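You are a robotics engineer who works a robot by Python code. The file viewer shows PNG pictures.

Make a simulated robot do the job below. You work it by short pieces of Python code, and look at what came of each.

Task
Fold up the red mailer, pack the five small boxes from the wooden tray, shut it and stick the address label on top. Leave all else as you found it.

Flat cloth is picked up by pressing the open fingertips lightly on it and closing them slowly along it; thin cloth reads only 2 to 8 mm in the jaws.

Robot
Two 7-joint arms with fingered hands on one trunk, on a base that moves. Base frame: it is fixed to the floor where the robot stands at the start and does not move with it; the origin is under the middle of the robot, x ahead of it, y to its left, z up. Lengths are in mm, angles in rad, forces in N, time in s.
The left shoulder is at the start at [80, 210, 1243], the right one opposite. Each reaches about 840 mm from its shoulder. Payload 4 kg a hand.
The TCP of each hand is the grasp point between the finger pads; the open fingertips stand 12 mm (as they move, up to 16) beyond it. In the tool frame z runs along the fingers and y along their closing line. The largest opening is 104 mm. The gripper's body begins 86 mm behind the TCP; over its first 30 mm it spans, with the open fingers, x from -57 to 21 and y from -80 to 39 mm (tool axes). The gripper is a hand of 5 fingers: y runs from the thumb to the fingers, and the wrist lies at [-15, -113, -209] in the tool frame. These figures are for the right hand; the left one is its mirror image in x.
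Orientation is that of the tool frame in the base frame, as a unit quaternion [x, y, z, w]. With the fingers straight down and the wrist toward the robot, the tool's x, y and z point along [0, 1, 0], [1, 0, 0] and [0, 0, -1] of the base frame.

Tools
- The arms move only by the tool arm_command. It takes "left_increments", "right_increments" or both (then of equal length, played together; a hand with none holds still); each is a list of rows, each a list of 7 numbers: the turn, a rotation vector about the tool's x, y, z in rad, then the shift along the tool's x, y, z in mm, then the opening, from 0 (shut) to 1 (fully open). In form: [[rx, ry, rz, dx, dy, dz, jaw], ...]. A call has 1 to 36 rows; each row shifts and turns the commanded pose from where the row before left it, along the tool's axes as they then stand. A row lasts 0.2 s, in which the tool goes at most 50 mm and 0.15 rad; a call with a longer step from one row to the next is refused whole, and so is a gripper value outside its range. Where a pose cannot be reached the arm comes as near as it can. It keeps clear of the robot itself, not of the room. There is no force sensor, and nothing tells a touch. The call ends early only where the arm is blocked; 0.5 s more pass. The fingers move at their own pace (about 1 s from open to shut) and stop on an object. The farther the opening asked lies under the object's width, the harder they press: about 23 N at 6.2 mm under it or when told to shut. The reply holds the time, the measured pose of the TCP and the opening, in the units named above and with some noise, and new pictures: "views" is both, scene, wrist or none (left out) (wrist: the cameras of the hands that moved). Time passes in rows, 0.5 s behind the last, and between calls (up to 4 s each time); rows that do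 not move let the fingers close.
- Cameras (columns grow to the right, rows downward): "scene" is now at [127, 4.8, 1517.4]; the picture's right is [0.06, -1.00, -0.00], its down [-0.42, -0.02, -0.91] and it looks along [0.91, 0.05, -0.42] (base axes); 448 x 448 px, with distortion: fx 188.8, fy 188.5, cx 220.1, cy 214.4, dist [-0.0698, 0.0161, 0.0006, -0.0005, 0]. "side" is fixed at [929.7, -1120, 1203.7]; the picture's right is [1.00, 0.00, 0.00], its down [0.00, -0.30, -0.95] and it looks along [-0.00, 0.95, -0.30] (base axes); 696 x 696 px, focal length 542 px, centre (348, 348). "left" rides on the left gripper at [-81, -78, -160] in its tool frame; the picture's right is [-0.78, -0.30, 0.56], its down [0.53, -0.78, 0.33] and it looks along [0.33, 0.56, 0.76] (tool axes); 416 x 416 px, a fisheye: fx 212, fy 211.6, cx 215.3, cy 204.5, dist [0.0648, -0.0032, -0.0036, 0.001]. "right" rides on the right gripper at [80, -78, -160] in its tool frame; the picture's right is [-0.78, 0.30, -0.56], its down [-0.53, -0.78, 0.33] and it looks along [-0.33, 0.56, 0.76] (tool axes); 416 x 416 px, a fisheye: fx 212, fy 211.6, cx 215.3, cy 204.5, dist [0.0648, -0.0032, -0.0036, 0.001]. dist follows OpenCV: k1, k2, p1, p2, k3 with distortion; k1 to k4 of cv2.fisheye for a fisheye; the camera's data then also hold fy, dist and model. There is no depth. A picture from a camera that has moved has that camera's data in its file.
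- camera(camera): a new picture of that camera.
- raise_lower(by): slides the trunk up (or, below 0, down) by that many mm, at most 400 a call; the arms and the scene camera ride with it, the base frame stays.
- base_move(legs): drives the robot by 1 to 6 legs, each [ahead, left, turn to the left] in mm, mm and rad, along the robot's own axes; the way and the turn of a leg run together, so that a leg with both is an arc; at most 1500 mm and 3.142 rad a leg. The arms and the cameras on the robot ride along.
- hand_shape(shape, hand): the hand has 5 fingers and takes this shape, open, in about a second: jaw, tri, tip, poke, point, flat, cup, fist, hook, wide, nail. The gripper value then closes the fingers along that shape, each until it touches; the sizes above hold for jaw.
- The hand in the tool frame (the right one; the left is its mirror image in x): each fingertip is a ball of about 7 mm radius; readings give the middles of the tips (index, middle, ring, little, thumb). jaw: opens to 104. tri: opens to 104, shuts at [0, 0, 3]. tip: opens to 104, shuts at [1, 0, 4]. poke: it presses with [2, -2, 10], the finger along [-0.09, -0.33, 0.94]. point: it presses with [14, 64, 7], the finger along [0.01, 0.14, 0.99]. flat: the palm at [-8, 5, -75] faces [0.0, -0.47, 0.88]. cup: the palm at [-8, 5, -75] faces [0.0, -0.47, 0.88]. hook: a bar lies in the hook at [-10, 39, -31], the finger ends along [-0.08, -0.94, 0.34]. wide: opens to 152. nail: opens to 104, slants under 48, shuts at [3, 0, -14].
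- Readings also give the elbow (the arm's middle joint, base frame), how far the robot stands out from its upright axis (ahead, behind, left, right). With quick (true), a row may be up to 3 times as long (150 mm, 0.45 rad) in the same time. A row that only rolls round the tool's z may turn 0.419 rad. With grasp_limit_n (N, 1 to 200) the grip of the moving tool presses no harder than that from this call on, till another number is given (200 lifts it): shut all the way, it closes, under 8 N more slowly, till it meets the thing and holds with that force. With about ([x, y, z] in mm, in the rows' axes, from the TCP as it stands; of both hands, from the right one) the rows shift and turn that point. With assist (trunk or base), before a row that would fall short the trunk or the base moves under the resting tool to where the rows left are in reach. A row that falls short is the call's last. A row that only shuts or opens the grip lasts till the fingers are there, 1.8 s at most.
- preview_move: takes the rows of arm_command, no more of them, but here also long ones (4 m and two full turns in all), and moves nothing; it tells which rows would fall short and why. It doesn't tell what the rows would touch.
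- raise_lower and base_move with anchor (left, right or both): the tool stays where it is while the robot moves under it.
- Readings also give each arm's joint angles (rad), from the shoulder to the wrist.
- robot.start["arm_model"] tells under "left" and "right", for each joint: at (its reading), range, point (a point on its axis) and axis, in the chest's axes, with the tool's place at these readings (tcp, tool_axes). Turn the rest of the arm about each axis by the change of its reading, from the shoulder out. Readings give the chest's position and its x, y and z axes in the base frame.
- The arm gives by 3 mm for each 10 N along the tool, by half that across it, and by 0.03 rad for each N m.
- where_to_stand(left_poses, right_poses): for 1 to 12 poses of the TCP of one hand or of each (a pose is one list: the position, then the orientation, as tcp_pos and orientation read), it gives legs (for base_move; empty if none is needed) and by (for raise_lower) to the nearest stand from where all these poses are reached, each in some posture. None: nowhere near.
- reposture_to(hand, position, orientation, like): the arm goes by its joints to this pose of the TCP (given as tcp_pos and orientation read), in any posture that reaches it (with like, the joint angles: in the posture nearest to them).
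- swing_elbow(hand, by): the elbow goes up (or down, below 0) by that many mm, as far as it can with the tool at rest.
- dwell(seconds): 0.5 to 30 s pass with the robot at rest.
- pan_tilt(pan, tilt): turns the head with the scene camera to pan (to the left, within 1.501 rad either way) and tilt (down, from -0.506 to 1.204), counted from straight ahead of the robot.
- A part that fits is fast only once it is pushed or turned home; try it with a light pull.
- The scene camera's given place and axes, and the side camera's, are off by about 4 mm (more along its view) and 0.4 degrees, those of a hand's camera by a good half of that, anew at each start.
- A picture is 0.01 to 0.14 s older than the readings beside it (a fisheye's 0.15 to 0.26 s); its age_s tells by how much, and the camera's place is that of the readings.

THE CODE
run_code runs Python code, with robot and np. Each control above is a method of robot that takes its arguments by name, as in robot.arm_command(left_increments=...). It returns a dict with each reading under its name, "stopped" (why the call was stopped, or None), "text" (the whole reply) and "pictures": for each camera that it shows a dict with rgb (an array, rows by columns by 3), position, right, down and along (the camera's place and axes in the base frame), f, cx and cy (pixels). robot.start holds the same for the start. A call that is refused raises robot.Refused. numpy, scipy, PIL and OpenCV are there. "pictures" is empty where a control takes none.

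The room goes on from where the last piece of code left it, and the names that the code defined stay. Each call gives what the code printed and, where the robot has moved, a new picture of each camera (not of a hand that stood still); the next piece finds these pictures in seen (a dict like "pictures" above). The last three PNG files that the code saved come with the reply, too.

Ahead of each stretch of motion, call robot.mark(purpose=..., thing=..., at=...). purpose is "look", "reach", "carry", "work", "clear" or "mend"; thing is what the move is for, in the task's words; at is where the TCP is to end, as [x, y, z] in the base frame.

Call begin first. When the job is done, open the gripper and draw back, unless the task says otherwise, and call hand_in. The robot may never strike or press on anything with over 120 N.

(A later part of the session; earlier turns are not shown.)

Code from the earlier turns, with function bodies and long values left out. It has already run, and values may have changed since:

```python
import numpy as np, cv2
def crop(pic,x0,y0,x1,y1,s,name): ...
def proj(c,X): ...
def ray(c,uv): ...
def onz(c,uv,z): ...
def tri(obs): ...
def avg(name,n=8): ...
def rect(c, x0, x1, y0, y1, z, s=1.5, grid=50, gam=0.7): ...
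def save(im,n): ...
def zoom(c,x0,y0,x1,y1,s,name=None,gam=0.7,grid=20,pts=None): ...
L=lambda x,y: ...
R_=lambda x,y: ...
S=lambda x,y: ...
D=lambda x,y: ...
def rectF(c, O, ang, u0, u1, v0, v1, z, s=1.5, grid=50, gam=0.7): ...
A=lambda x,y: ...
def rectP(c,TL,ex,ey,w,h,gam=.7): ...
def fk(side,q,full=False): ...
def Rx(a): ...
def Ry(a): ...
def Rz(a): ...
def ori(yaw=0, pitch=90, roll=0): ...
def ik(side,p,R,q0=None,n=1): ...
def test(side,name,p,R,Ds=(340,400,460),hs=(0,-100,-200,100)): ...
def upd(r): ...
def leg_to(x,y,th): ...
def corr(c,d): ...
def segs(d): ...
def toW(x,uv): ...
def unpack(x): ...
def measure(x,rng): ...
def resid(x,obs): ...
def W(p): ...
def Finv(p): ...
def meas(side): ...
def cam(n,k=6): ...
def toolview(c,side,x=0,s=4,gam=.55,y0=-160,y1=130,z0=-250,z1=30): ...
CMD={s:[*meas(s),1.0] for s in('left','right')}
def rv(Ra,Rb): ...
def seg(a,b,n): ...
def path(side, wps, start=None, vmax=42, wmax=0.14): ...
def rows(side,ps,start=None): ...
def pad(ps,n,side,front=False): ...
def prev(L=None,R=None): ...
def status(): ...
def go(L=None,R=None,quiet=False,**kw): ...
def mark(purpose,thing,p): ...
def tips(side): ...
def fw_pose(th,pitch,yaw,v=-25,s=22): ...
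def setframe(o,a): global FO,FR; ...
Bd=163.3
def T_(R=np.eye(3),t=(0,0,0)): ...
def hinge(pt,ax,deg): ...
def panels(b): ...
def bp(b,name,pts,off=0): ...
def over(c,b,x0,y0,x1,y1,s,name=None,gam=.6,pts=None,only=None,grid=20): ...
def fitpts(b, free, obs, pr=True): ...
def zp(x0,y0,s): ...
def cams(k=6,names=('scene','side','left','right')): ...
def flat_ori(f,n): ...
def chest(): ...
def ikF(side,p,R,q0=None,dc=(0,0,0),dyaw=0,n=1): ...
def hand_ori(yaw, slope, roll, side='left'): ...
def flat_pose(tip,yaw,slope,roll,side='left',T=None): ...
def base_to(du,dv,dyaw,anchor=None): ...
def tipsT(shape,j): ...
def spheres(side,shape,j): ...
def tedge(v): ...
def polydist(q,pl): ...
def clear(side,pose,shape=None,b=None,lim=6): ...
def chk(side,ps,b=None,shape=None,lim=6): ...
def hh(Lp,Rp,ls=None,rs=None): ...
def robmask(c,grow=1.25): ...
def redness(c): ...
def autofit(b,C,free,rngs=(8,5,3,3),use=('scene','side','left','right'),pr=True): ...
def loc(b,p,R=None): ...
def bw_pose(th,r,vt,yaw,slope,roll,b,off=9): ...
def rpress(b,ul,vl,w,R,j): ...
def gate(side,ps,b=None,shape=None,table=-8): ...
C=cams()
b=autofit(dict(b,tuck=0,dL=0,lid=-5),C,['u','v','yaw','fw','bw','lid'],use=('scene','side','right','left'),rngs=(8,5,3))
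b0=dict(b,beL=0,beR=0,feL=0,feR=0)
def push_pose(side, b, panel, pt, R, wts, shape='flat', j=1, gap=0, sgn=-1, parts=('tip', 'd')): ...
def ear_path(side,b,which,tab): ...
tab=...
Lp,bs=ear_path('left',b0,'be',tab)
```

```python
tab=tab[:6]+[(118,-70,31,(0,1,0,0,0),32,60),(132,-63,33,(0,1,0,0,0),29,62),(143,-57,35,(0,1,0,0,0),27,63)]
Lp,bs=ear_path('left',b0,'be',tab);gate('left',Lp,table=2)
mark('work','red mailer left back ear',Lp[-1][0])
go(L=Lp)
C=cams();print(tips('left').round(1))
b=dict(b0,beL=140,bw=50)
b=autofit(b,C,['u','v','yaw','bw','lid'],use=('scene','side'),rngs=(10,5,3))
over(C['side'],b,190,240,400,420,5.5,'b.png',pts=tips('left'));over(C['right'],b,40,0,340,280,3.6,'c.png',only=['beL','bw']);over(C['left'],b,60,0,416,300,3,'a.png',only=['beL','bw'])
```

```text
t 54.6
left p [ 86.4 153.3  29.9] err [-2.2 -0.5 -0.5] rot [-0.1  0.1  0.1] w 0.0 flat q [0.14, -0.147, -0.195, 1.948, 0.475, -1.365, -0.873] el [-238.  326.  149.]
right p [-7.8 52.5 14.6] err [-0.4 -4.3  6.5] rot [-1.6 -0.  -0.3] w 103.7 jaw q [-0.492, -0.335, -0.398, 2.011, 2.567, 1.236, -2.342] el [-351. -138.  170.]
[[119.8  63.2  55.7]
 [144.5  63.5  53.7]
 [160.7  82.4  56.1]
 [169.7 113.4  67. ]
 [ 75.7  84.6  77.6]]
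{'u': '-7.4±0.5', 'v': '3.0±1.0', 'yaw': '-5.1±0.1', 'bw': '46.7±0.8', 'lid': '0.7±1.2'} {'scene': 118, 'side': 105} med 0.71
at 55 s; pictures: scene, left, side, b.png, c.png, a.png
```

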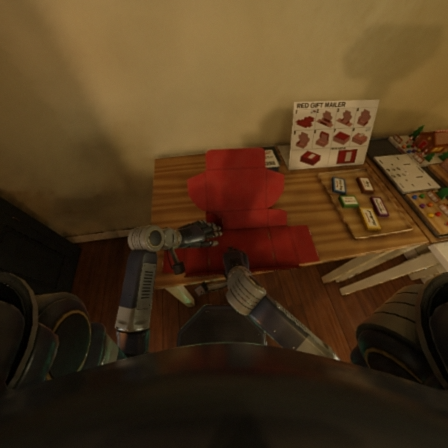

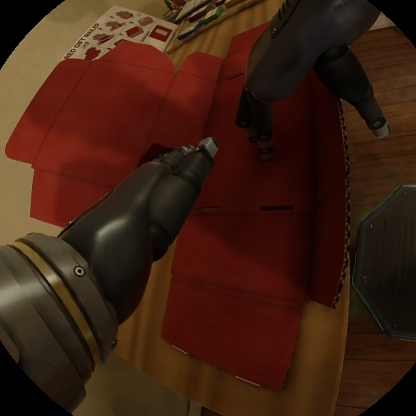

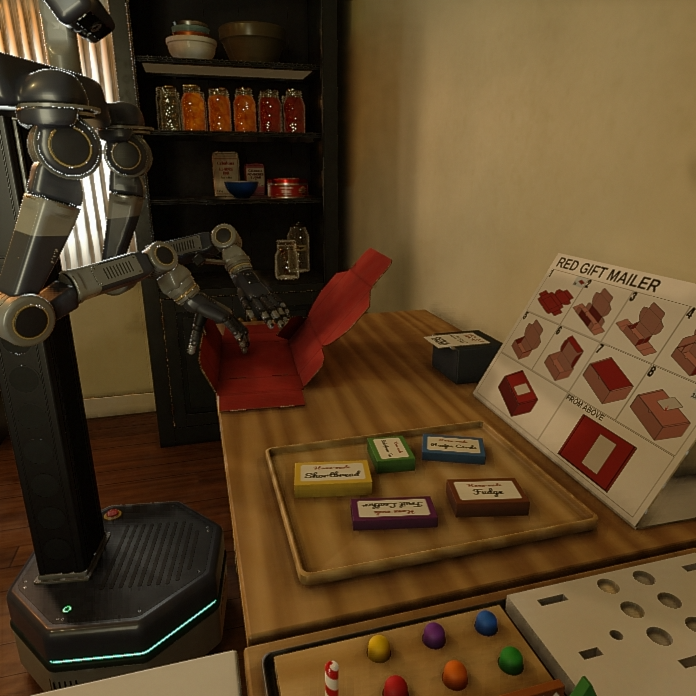

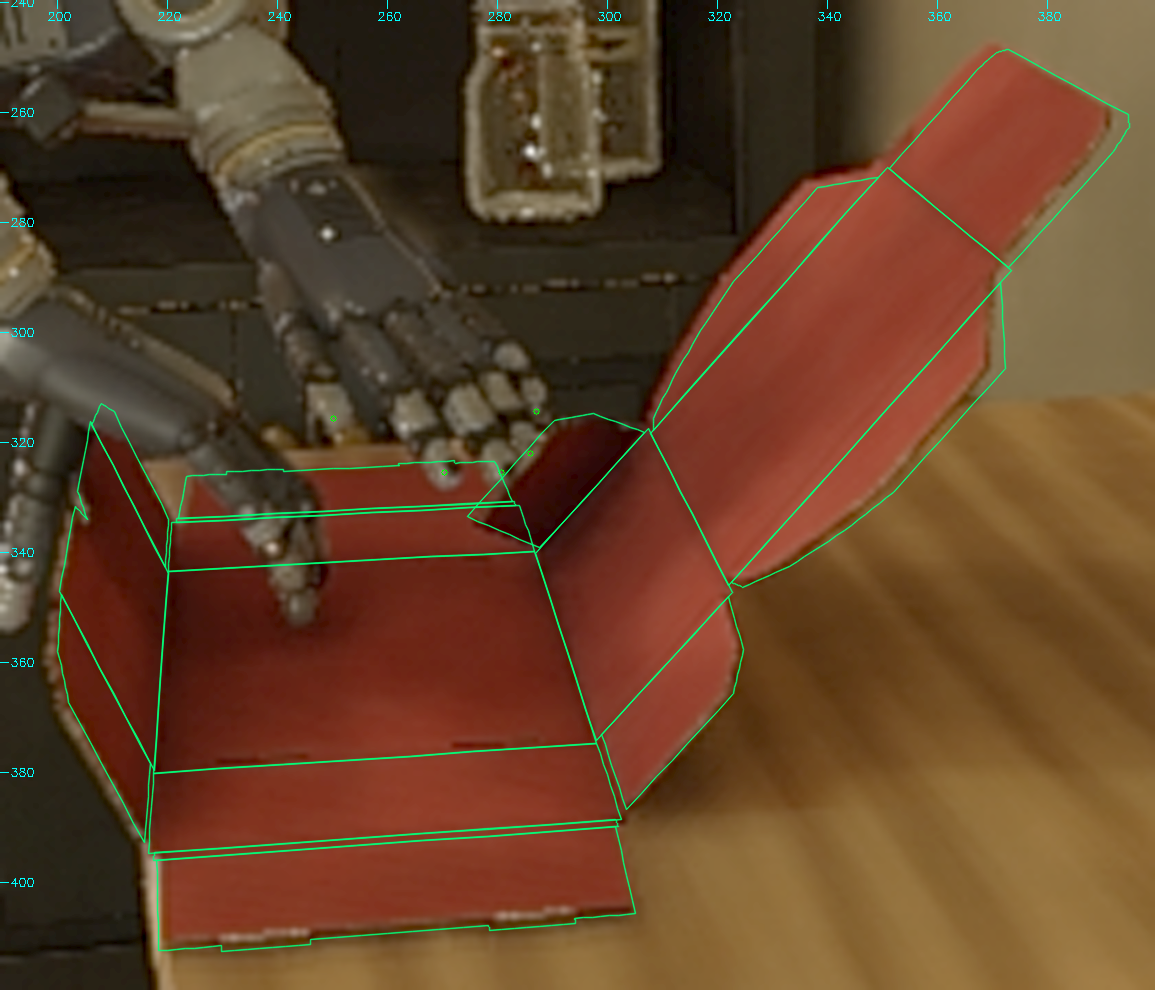

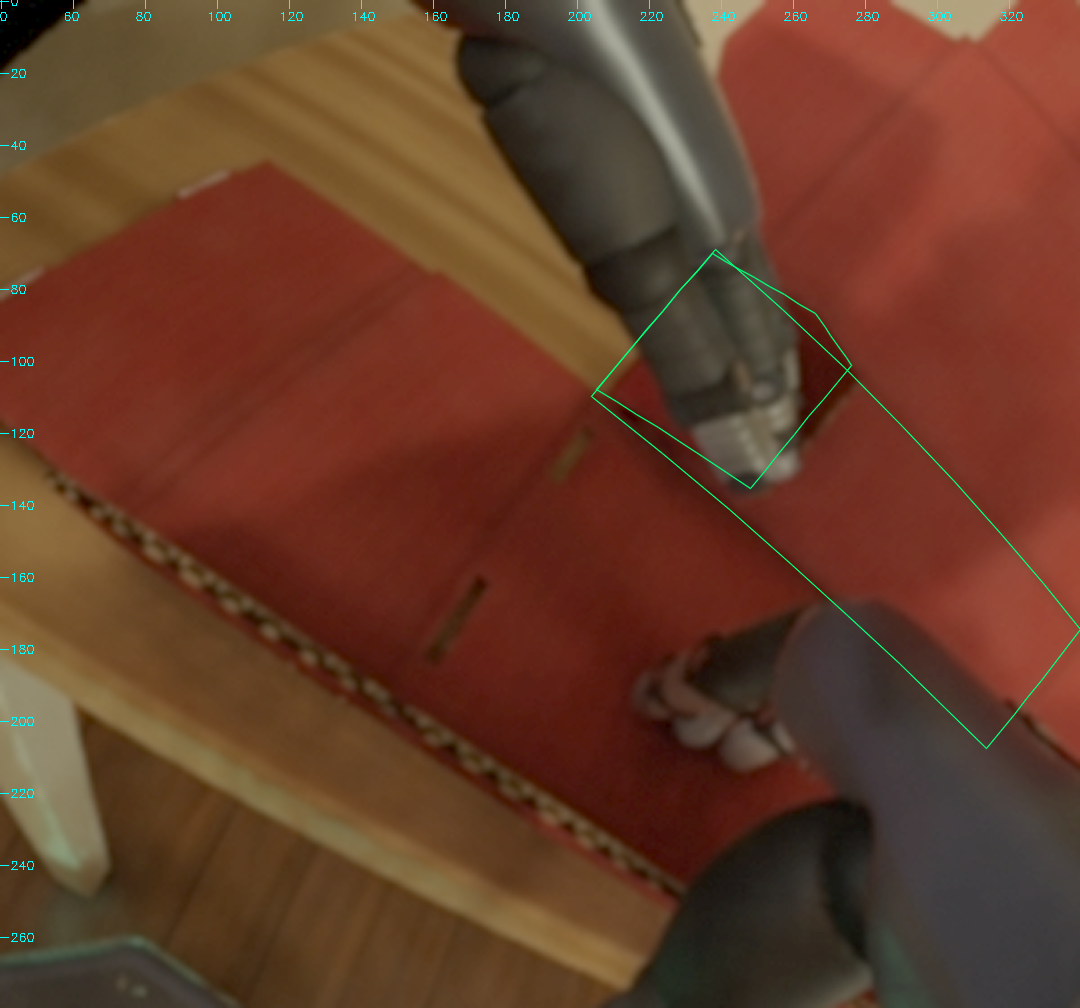

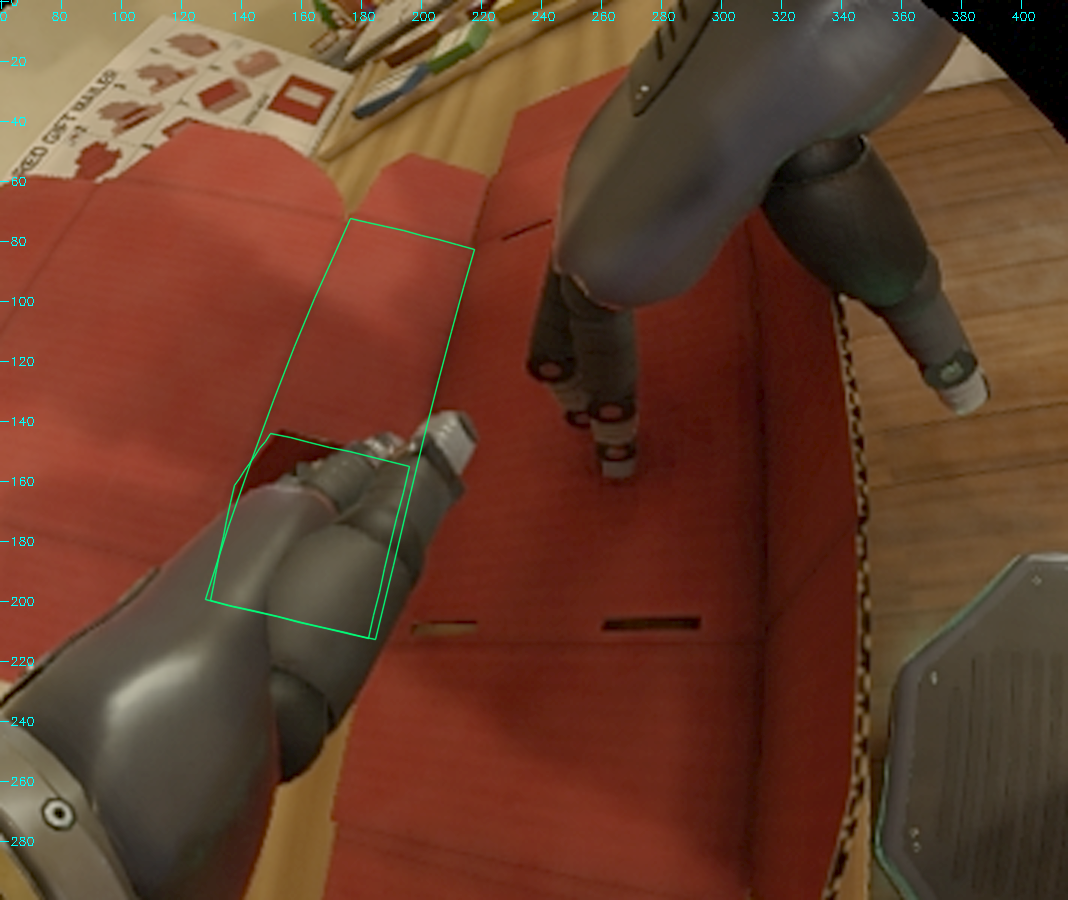

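```python
b0=dict(b0,u=-6.5,v=2,yaw=-5.4,beL=70)
MT=np.array([11.1,106,-18.6])
def fp(side,b,tip,yaw,slope,roll=0):
    s=1 if side=='left' else -1
    R=hand_ori(s*yaw,slope,roll,side);t=np.array(tip,float)*[1,s,1]
    return (*loc(b,t-R@(MT*[s,1,1]),R),1.0)
tabF=[(-8,-48,32,(0,1,0,0,0),36,56),(12,-50,32,(0,1,0,0,0),36,58),(32,-55,32,(0,1,0,0,0),36,58),(52,-62,32,(0,1,0,0,0),36,58),(72,-70,32,(0,1,0,0,0),36,58),(92,-78,33,(0,1,0,0,0),35,60),(110,-86,34,(1,1,0,0,0),33,58),(126,-93,35,(1,0,0,0,0),31,58),(141,-100,36,(1,0,0,0,0),29,58)]
Fp,Fb=ear_path('left',b0,'fe',tabF)
chk('left',Fp,Fb,lim=5)
Lp=path('left',[fp('left',b0,[116,100,60],-62,33),fp('left',b0,[92,160,56],-62,32),fp('left',b0,[35,222,48],-56,32),fp('left',b0,[-40,215,36],-49,32),Fp[0]],vmax=45)
chk('left',Lp[2:],b0,lim=8)
pp=bp(b0,'fw',[(-55,24)])[0];Rq=ori(b0['yaw']+7,72);c0=CMD['right'][0]
Rp=[tuple(CMD['right'])]*2+path('right',[(c0+[0,0,22],None,1,-1),(pp+[4,6,-2],ori(0,78),.6,-2),(pp,Rq,.25,-2),(None,None,0,-2)])
chk('right',Rp[3:],b0,lim=4);print(len(Lp),len(Rp));hh(Lp,Rp);hh(Fp,Rp[-1:]);prev(L=Lp+Fp,R=Rp)
```

```text
left 0 [-103.  258.   -3.] {'feL': ('f2tip', 1)}
left 1 [-66. 263.  11.] {'feL': ('f2tip', -4)}
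left 2 [-39. 262.  17.] {'feL': ('f1tip', 1)}
left 3 [-14. 256.  22.] {'feL': ('f1tip', 0)}
left 4 [  7. 245.  27.] {'feL': ('f1tip', 0)}
left 5 [ 25. 230.  32.] {'feL': ('f1tip', 0)}
left 6 [ 46. 210.  32.] {'feL': ('f1tip', 0)}
left 7 [ 61. 185.  29.] {'feL': ('f0tip', 0)}
left 8 [ 62. 170.  25.] {'feL': ('f0tip', 0)}
right 5 [-25.  28.  53.] {'fw': ('f0tip', -2)}
8 9
hand-hand (45, 0, 'thtip', 'f0p')
hand-hand (50, 8, 'f0tip', 'f0d')
every row is in reach
left fingertips at the last pose, as now bent (base frame): [[646.0, 111.0, 851.0], [668.0, 101.0, 848.0], [691.0, 111.0, 851.0], [712.0, 134.0, 863.0], [616.0, 150.0, 874.0]]
right fingertips at the last pose, as now bent (base frame): [[664.0, 66.0, 868.0], [670.0, 51.0, 868.0], [675.0, 35.0, 870.0], [672.0, 18.0, 889.0], [559.0, 25.0, 833.0]]
at 55 s; pictures: scene, side
```

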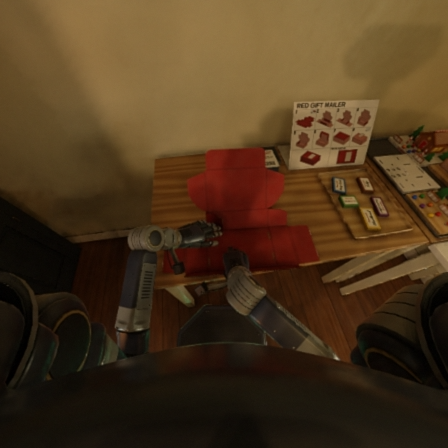

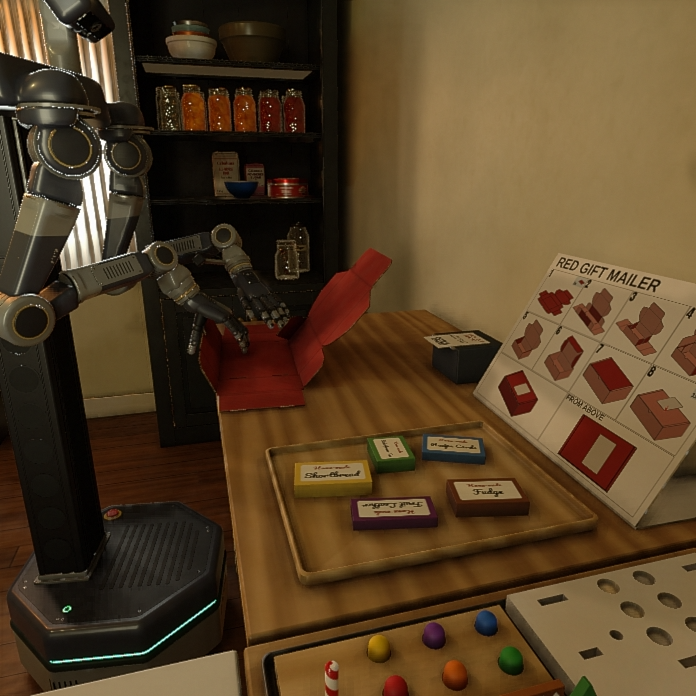

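```python
Rp=Rp[:3]+[(p+[2,1,0],R,j) for p,R,j in Rp[3:]]
Lp=Lp[:-1]+[(Lp[-1][0]+[-6,3,0],Lp[-1][1],1)]
gate('left',Lp,table=2)
mark('reach','red mailer left front ear',Lp[-1][0])
go(L=Lp,R=Rp)
C=cams();print(tips('right').round(1))
b=autofit(dict(b0),C,['u','v','yaw','pit','fw','bw','lid','beL','feL'],use=('scene','side','left'),rngs=(10,5,3))
over(C['side'],b,190,240,400,420,5.5,'b.png',pts=tips('left'));over(C['scene'],b,140,130,345,300,5.5,'c.png');over(C['left'],b,0,0,416,300,3,'a.png')
```

```text
t 59.5
left p [-110.2  257.4   -2.8] err [-1.4 -3.2 -0.2] rot [-0.1  0.1  0.1] w 0.0 flat q [0.311, -1.047, 0.239, 2.155, 1.038, -1.065, -1.682] el [-439.  272.  310.]
right p [-25.   26.4  55.1] err [-2.4 -2.5  2.6] rot [-0.2 -0.1  0. ] w 0.0 jaw q [-0.597, -0.695, -0.344, 2.149, 2.129, 0.824, -2.098] el [-430. -188.  223.]
[[-19.   30.5  53.6]
 [-19.5  16.6  54.4]
 [-21.5  -0.4  55.7]
 [-23.7 -15.7  67. ]
 [-31.1  27.5  51.3]]
{'u': '-5.5±0.5', 'v': '5.0±0.8', 'yaw': '-5.9±0.1', 'pit': '2.0±0.3', 'fw': '66.7±0.7', 'bw': '59.2±1.0', 'lid': '-12.9±1.1', 'beL': '73.1±1.3', 'feL': '-2.9±1.7'} {'scene': 152, 'side': 114, 'left': 153} med 0.52
at 59 s; pictures: scene, right, left, side, b.png, c.png, a.png
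```

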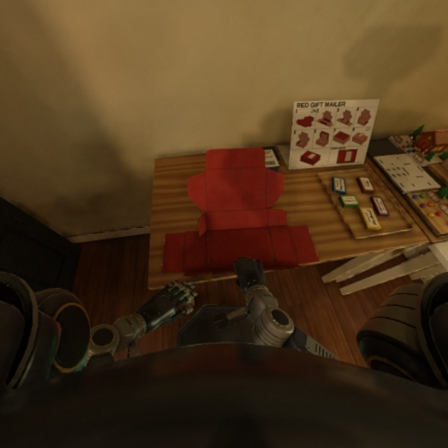

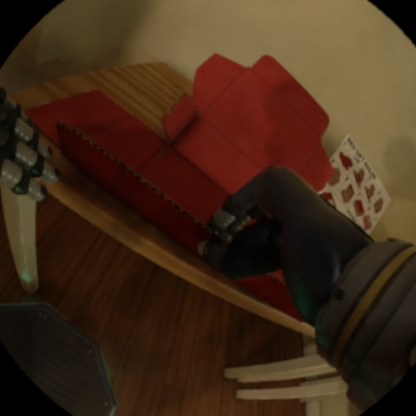

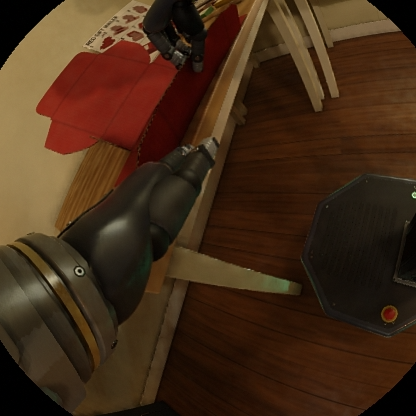

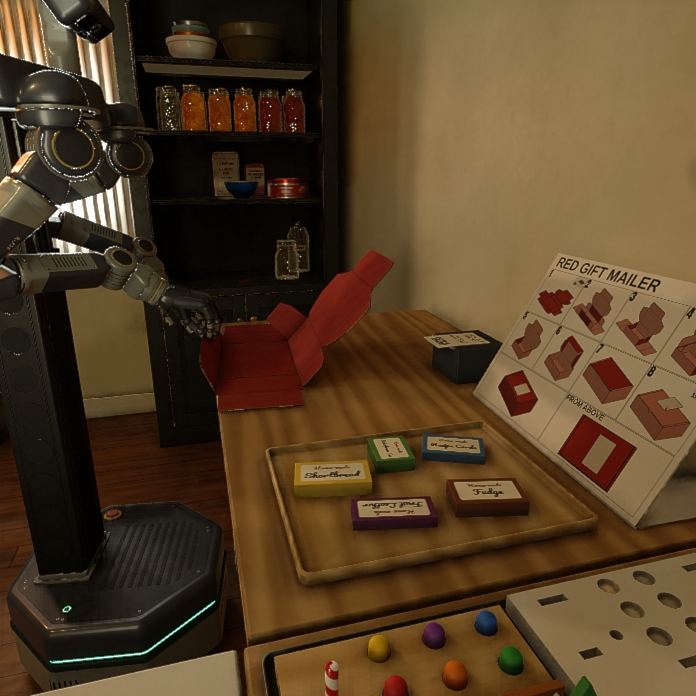

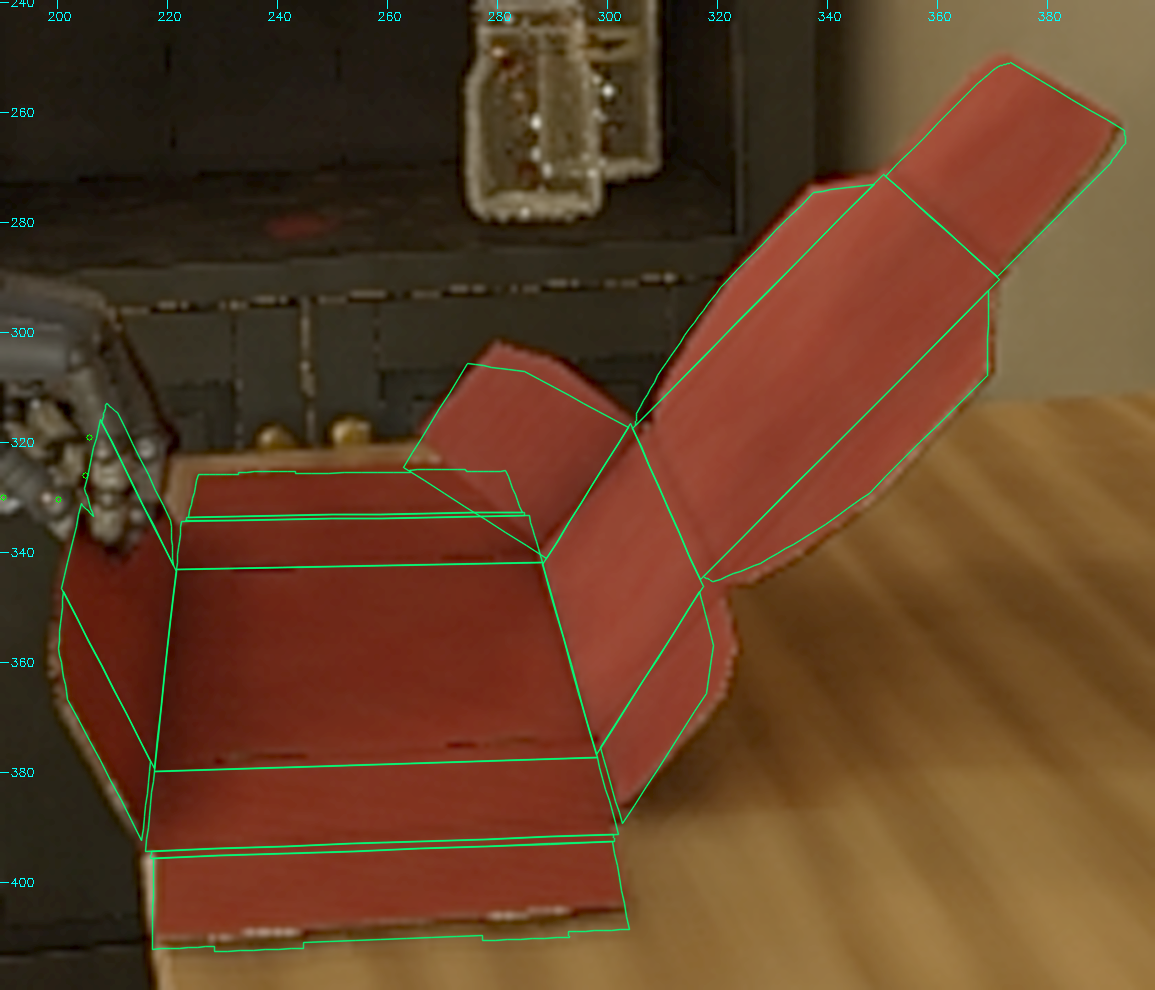

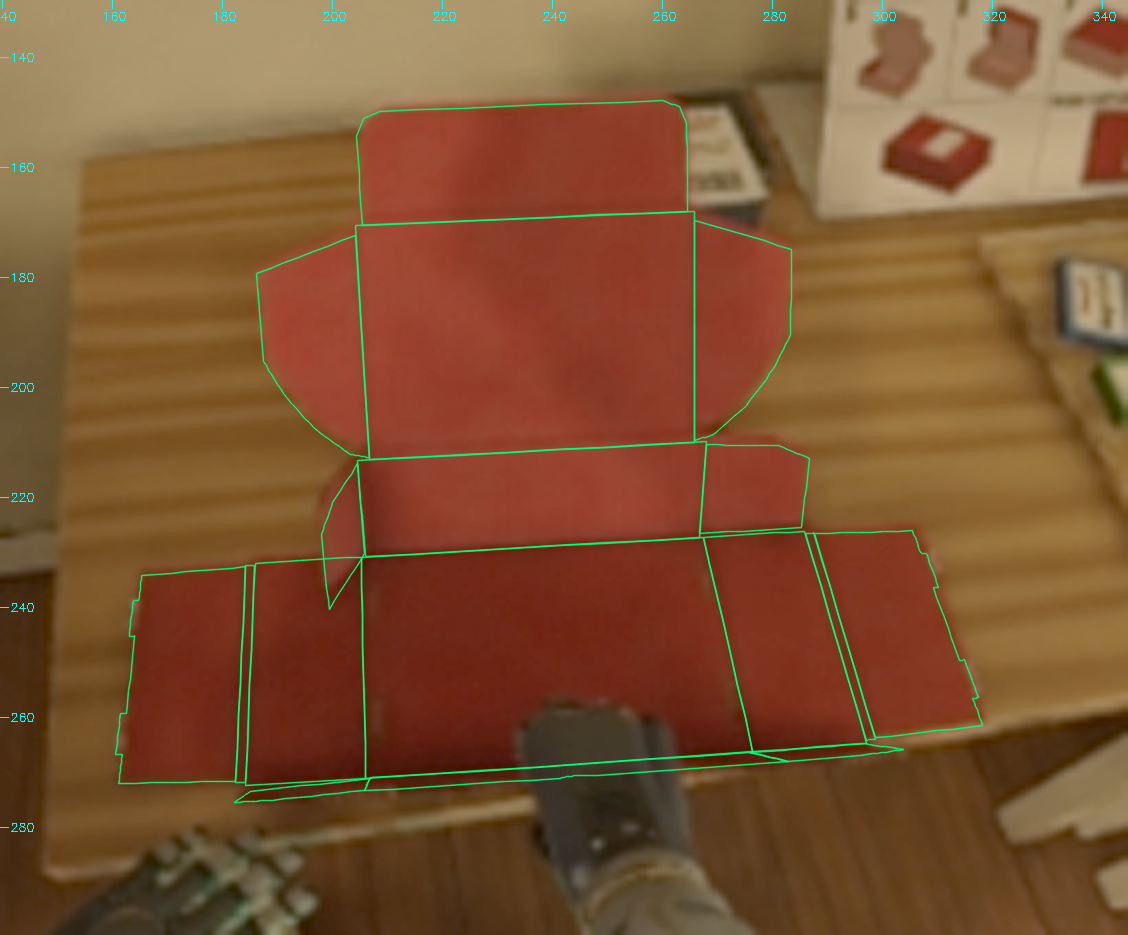

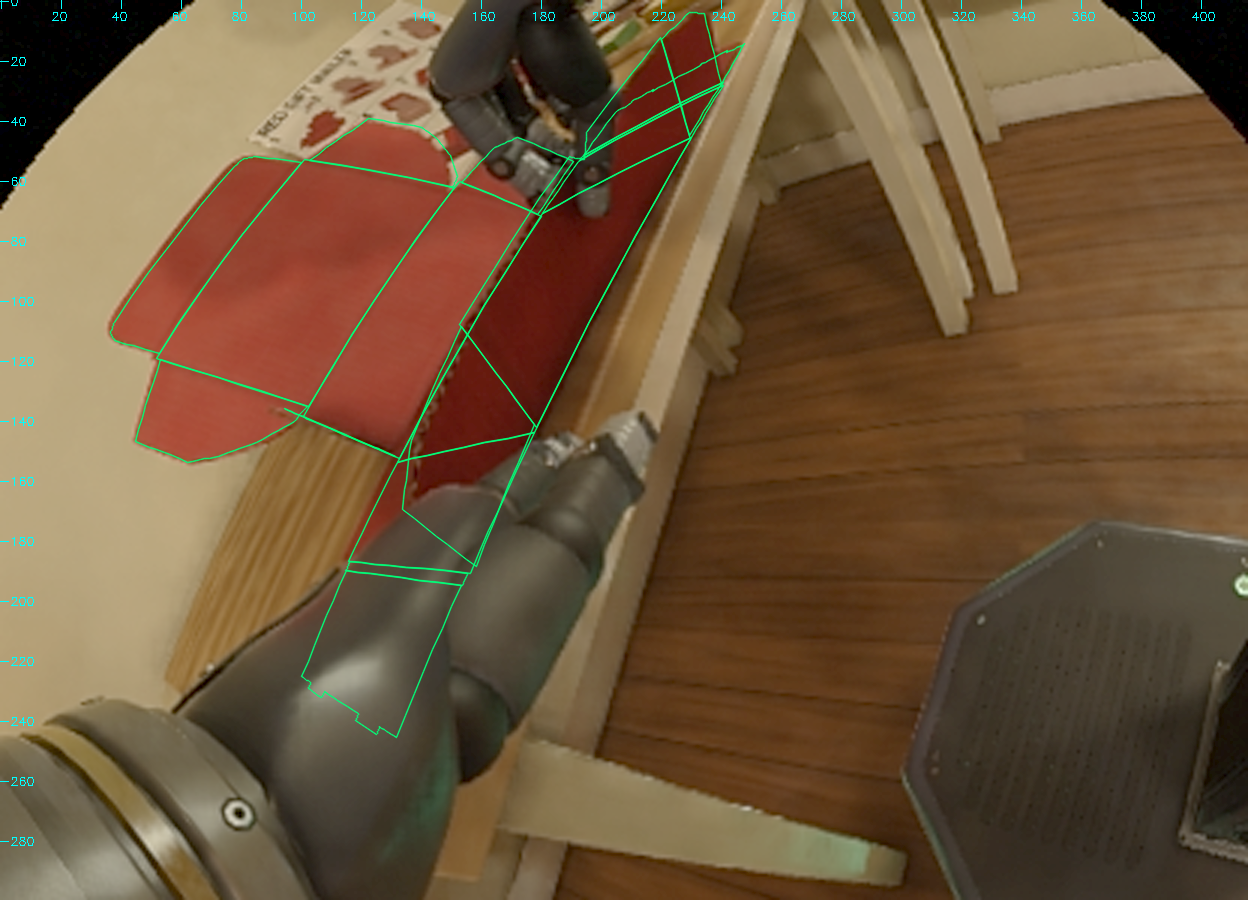

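```python
b0=autofit(dict(b,pit=0,bw=52,lid=-6,feL=0),C,['u','v','yaw','fw','bw','lid','beL'],use=('scene','side','left'),rngs=(5,3))
def ear_path(side,b,which,tab,give=None):
    s=1 if side=='left' else -1;n='L' if s>0 else 'R';out=[];bs=[]
    for phi,yaw,sl,wts,r,ss in tab:
        bb=dict(b);bb[which+n]=phi;k=np.cos(np.radians(phi))*min(1,max(phi,0)/30)
        if which=='be': bb['bw']+=(8 if give is None else give)*k;pt=(Bd+r,s*(123+ss))
        else: bb['fw']+=(6 if give is None else give)*k;pt=(-r,s*(123+ss))
        R=Rz(b['yaw'])@hand_ori(s*yaw,sl,0,side)
        out.append(push_pose(side,bb,which+n,pt,R,wts));bs.append(bb)
    return out,bs
Fp,Fb=ear_path('left',b0,'fe',tabF[1:],give=0)
Fp=[(p+[1,2,0],R,j) for p,R,j in Fp]
Fp=path('left',Fp,vmax=40,wmax=.149)
Rp=path('right',[(CMD['right'][0]+[.8,0,-2.5],None,0)])
gate('left',Fp,table=2);hh(Fp,Rp)
mark('work','red mailer left front ear',Fp[-1][0])
go(L=Fp,R=Rp)
C=cams()
b=autofit(dict(b0,feL=140),C,['u','v','yaw','fw','bw','lid'],use=('scene','side','left'),rngs=(10,5,3))
over(C['side'],b,190,240,400,420,5.5,'b.png',pts=tips('left'));over(C['left'],b,60,0,416,300,3,'a.png');over(C['right'],b,40,40,340,300,3.6,'c.png',only=['beL','feL','fw'])
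```

```text
{'u': '-8.3±0.6', 'v': '4.8±0.7', 'yaw': '-5.6±0.1', 'fw': '70.5±0.6', 'bw': '51.4±1.0', 'lid': '-8.0±1.4', 'beL': '74.6±1.9'} {'scene': 160, 'side': 110, 'left': 149} med 0.55
hand-hand (54, 8, 'f0tip', 'f0d')
t 61.6
left p [ 67.  176.4  22.5] err [-0.7  2.3  0.6] rot [ 0.2 -0.1 -0.2] w 0.0 flat q [-0.227, 0.077, 0.276, 1.74, 0.644, -1.859, -1.546] el [-170.  312.  140.]
right p [-23.3  27.7  53.5] err [-1.5 -1.1  3.5] rot [-0.2  0.2 -0. ] w 0.0 jaw q [-0.597, -0.689, -0.34, 2.145, 2.138, 0.82, -2.1] el [-428. -187.  226.]
{'u': '-4.4±0.4', 'v': '7.4±0.9', 'yaw': '-7.7±0.1', 'fw': '68.2±0.6', 'bw': '53.4±0.8', 'lid': '-9.9±1.2'} {'scene': 137, 'side': 108, 'left': 81} med 0.85
at 62 s; pictures: scene, left, side, b.png, a.png, c.png
```

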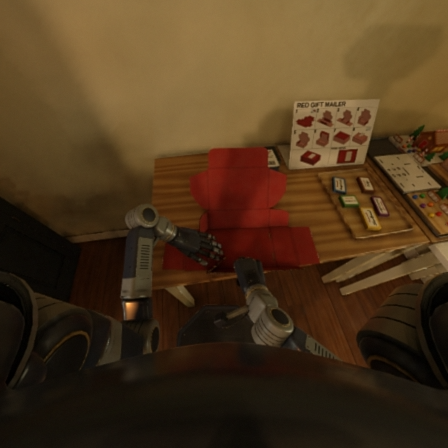

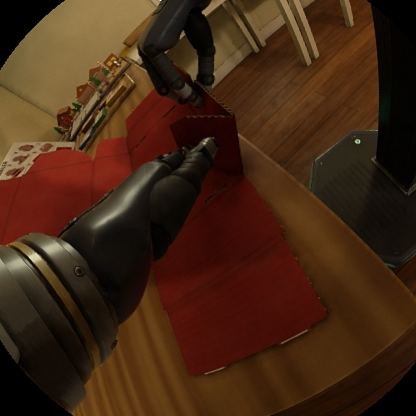

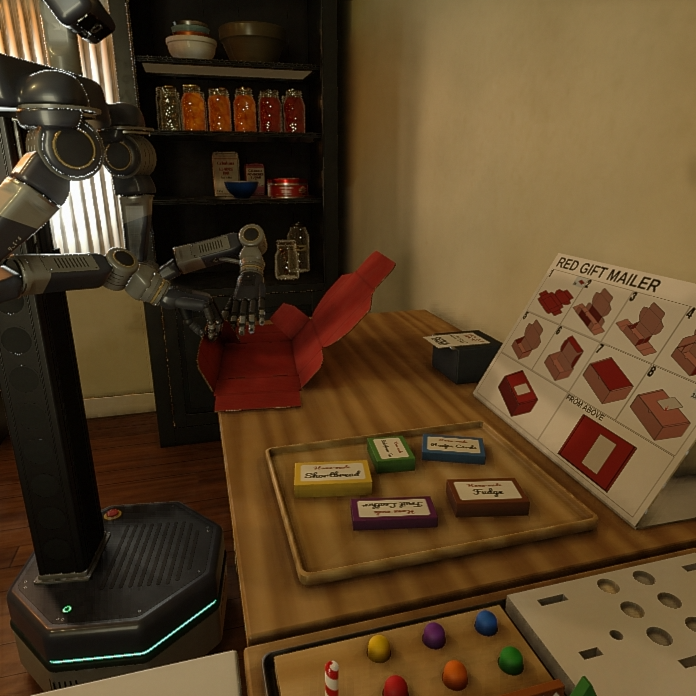

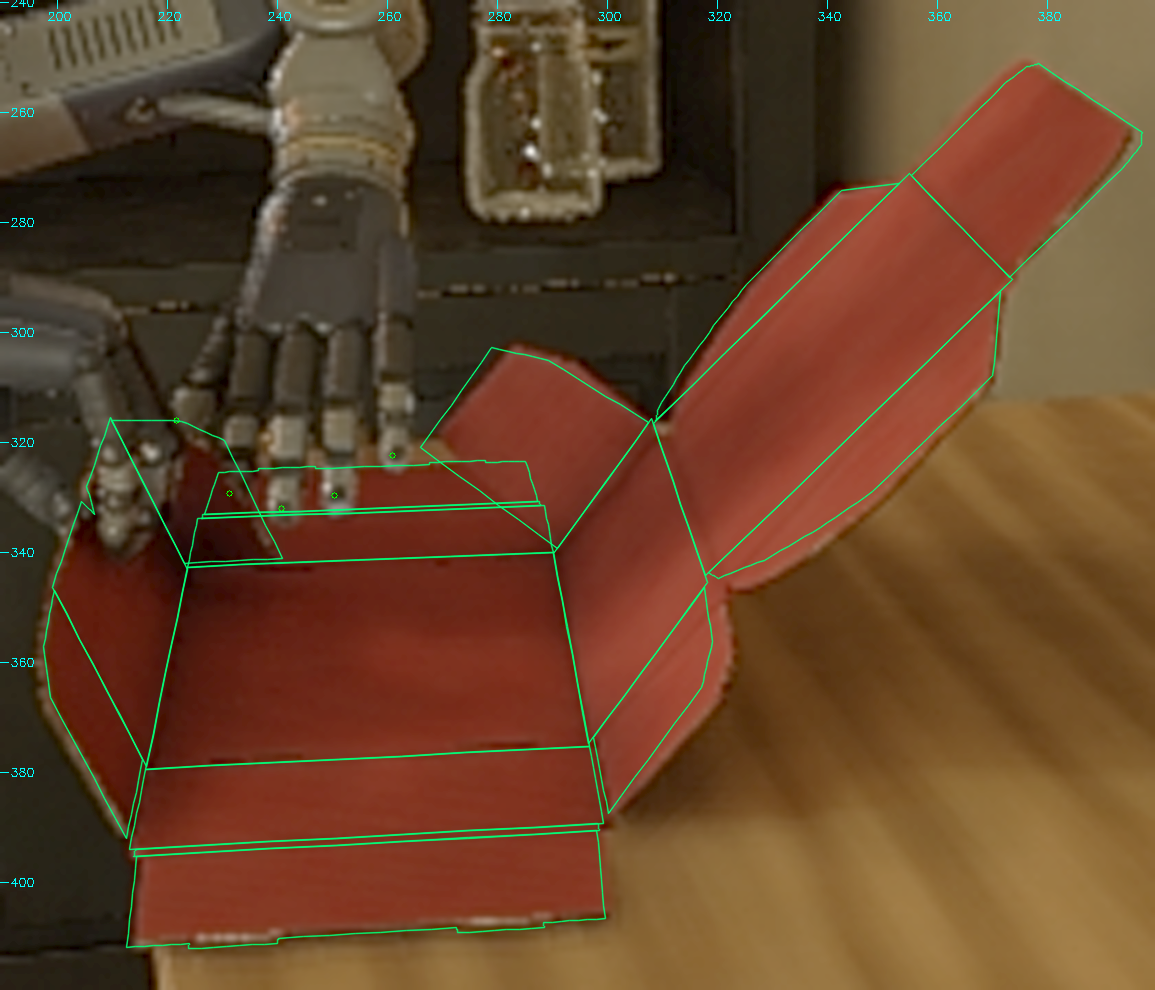

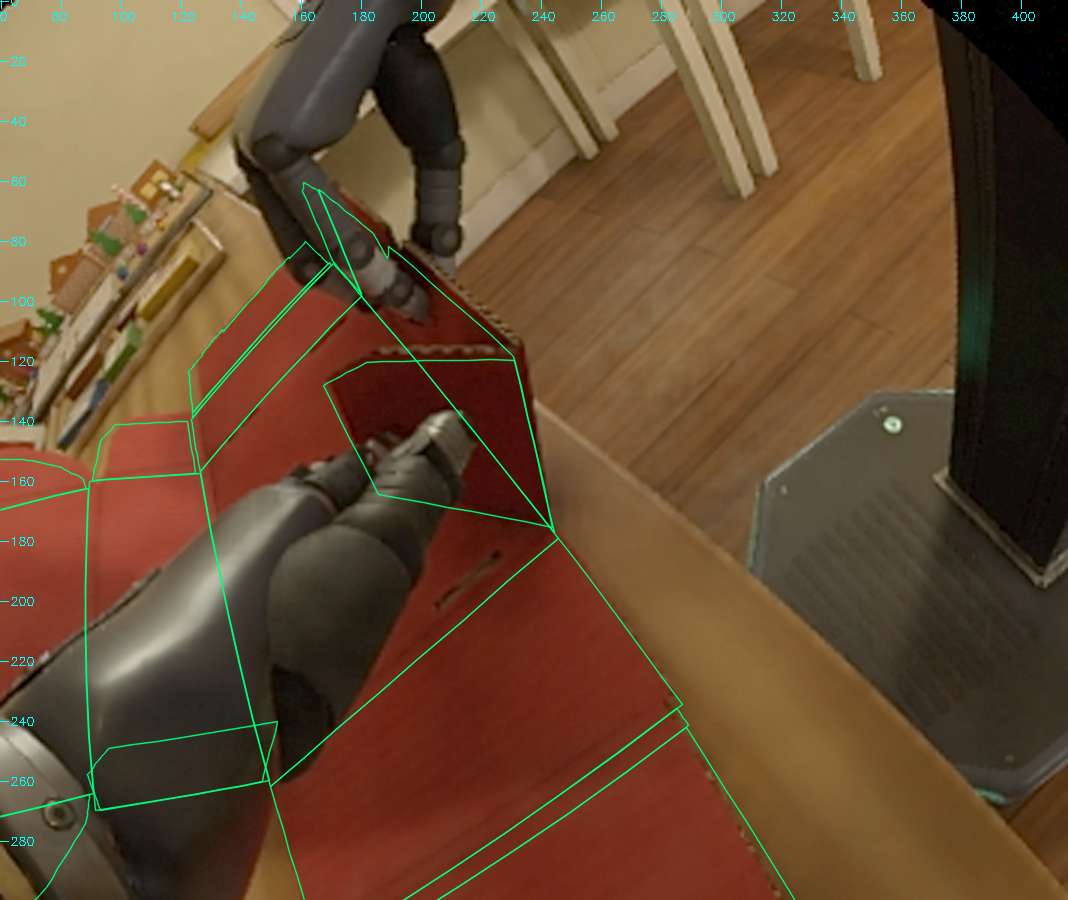

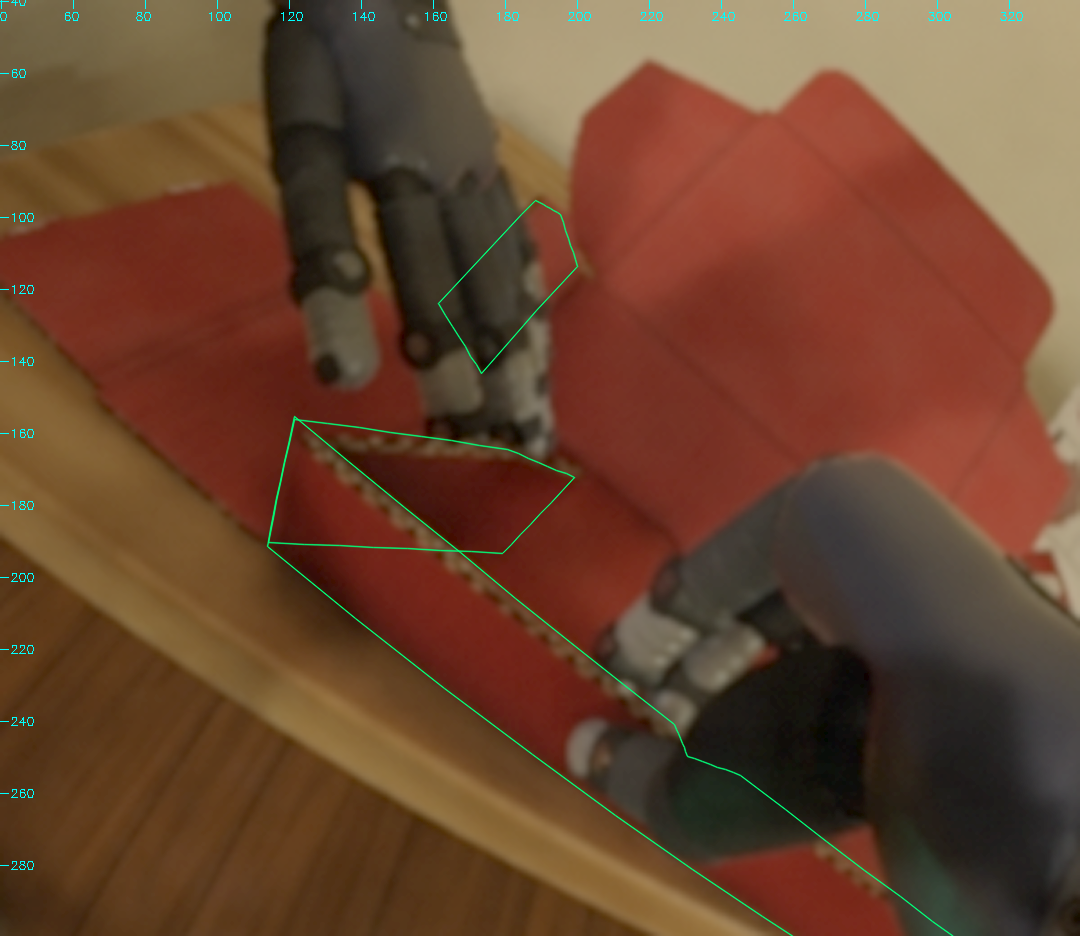

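```python
b0=dict(b,feL=70,beL=70,bw=52,lid=-8)
Lp=path('left',[fp('left',b0,[62,125,58],-95,32),fp('left',b0,[62,200,62],-90,26),fp('left',b0,[48,305,62],-86,18),fp('left',b0,[40,312,13],-85,15)],vmax=44)
c0=CMD['right'][0];Rl=Rz(3)@Ry(9)@CMD['right'][1]
Rp=[tuple(CMD['right'])]*(len(Lp)-3)+path('right',[(c0+[5,0,16],Rz(1)@Ry(3)@CMD['right'][1],0,-1),(c0+[17,-1,46],Rl,0,-2)])
gate('left',Lp,table=2);chk('left',Lp[1:],b0,lim=8);hh(Lp,Rp);prev(L=Lp,R=Rp)
mark('reach','red mailer left side wall',Lp[-1][0])
go(L=Lp,R=Rp)
C=cams()
b=autofit(dict(b0,w=42,pit=15,u=2,yaw=-6),C,['u','v','w','yaw','pit','rol','fw','bw','lid','feL','beL'],use=('scene','side','left','right'),rngs=(12,8,5,3))
over(C['side'],b,190,240,420,420,5,'b.png',pts=tips('left'));over(C['left'],b,60,0,416,300,3,'a.png')
print(bp(b,'iL',[(5.5,285),(80,285),(158,285)]).round(),tips('left').round())
```

```text
left 0 [ 86. 227.  32.] {'feL': ('f0d', -4), 'beL': ('f3tip', 7)}
left 1 [ 86. 263.  29.] {'feL': ('f1tip', 7)}
left 7 [ 70. 404. -42.] {'TABLE': ('f0tip', 4)}
hand-hand (80, 0, 'f0tip', 'f0d')
every row is in reach
left fingertips at the last pose, as now bent (base frame): [[604.0, 352.0, 817.0], [628.0, 347.0, 815.0], [648.0, 361.0, 816.0], [663.0, 392.0, 819.0], [565.0, 388.0, 823.0]]
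right fingertips at the last pose, as now bent (base frame): [[636.0, 55.0, 894.0], [640.0, 40.0, 894.0], [643.0, 24.0, 898.0], [649.0, 10.0, 909.0], [625.0, 47.0, 894.0]]
t 65.0
left p [ 68.  403.9 -41.2] err [-2.4  0.   1.3] rot [-0.1 -0.1  0. ] w 0.0 flat q [1.506, 0.422, -0.901, 1.052, 1.171, -1.932, -2.126] el [-165.  430.  163.]
right p [-7.5 24.5 96.2] err [-2.7 -3.3  0.2] rot [-0.1  0.2  0.3] w 0.0 jaw q [-0.616, -0.485, -0.232, 2.314, 2.611, 1.145, -2.553] el [-383. -168.  187.]
{'u': '1.2±0.4', 'v': '7.0±0.8', 'w': '42.7±0.7', 'yaw': '-3.3±0.1', 'pit': '15.2±0.3', 'rol': '-0.4±0.1', 'fw': '68.8±0.6', 'bw': '47.3±0.9', 'lid': '-2.6±1.1', 'feL': '60.1±4.3', 'beL': '76.6±1.2'} {'scene': 168, 'side': 133, 'left': 229, 'right': 118} med 0.34
[[ 22. 291.  41.]
 [ 94. 287.  21.]
 [169. 283.   1.]] [[ 53. 324.  12.]
 [ 75. 312.  16.]
 [ 97. 320.  16.]
 [121. 345.  19.]
 [ 25. 370.  23.]]
at 65 s; pictures: scene, right, left, side, b.png, a.png
```

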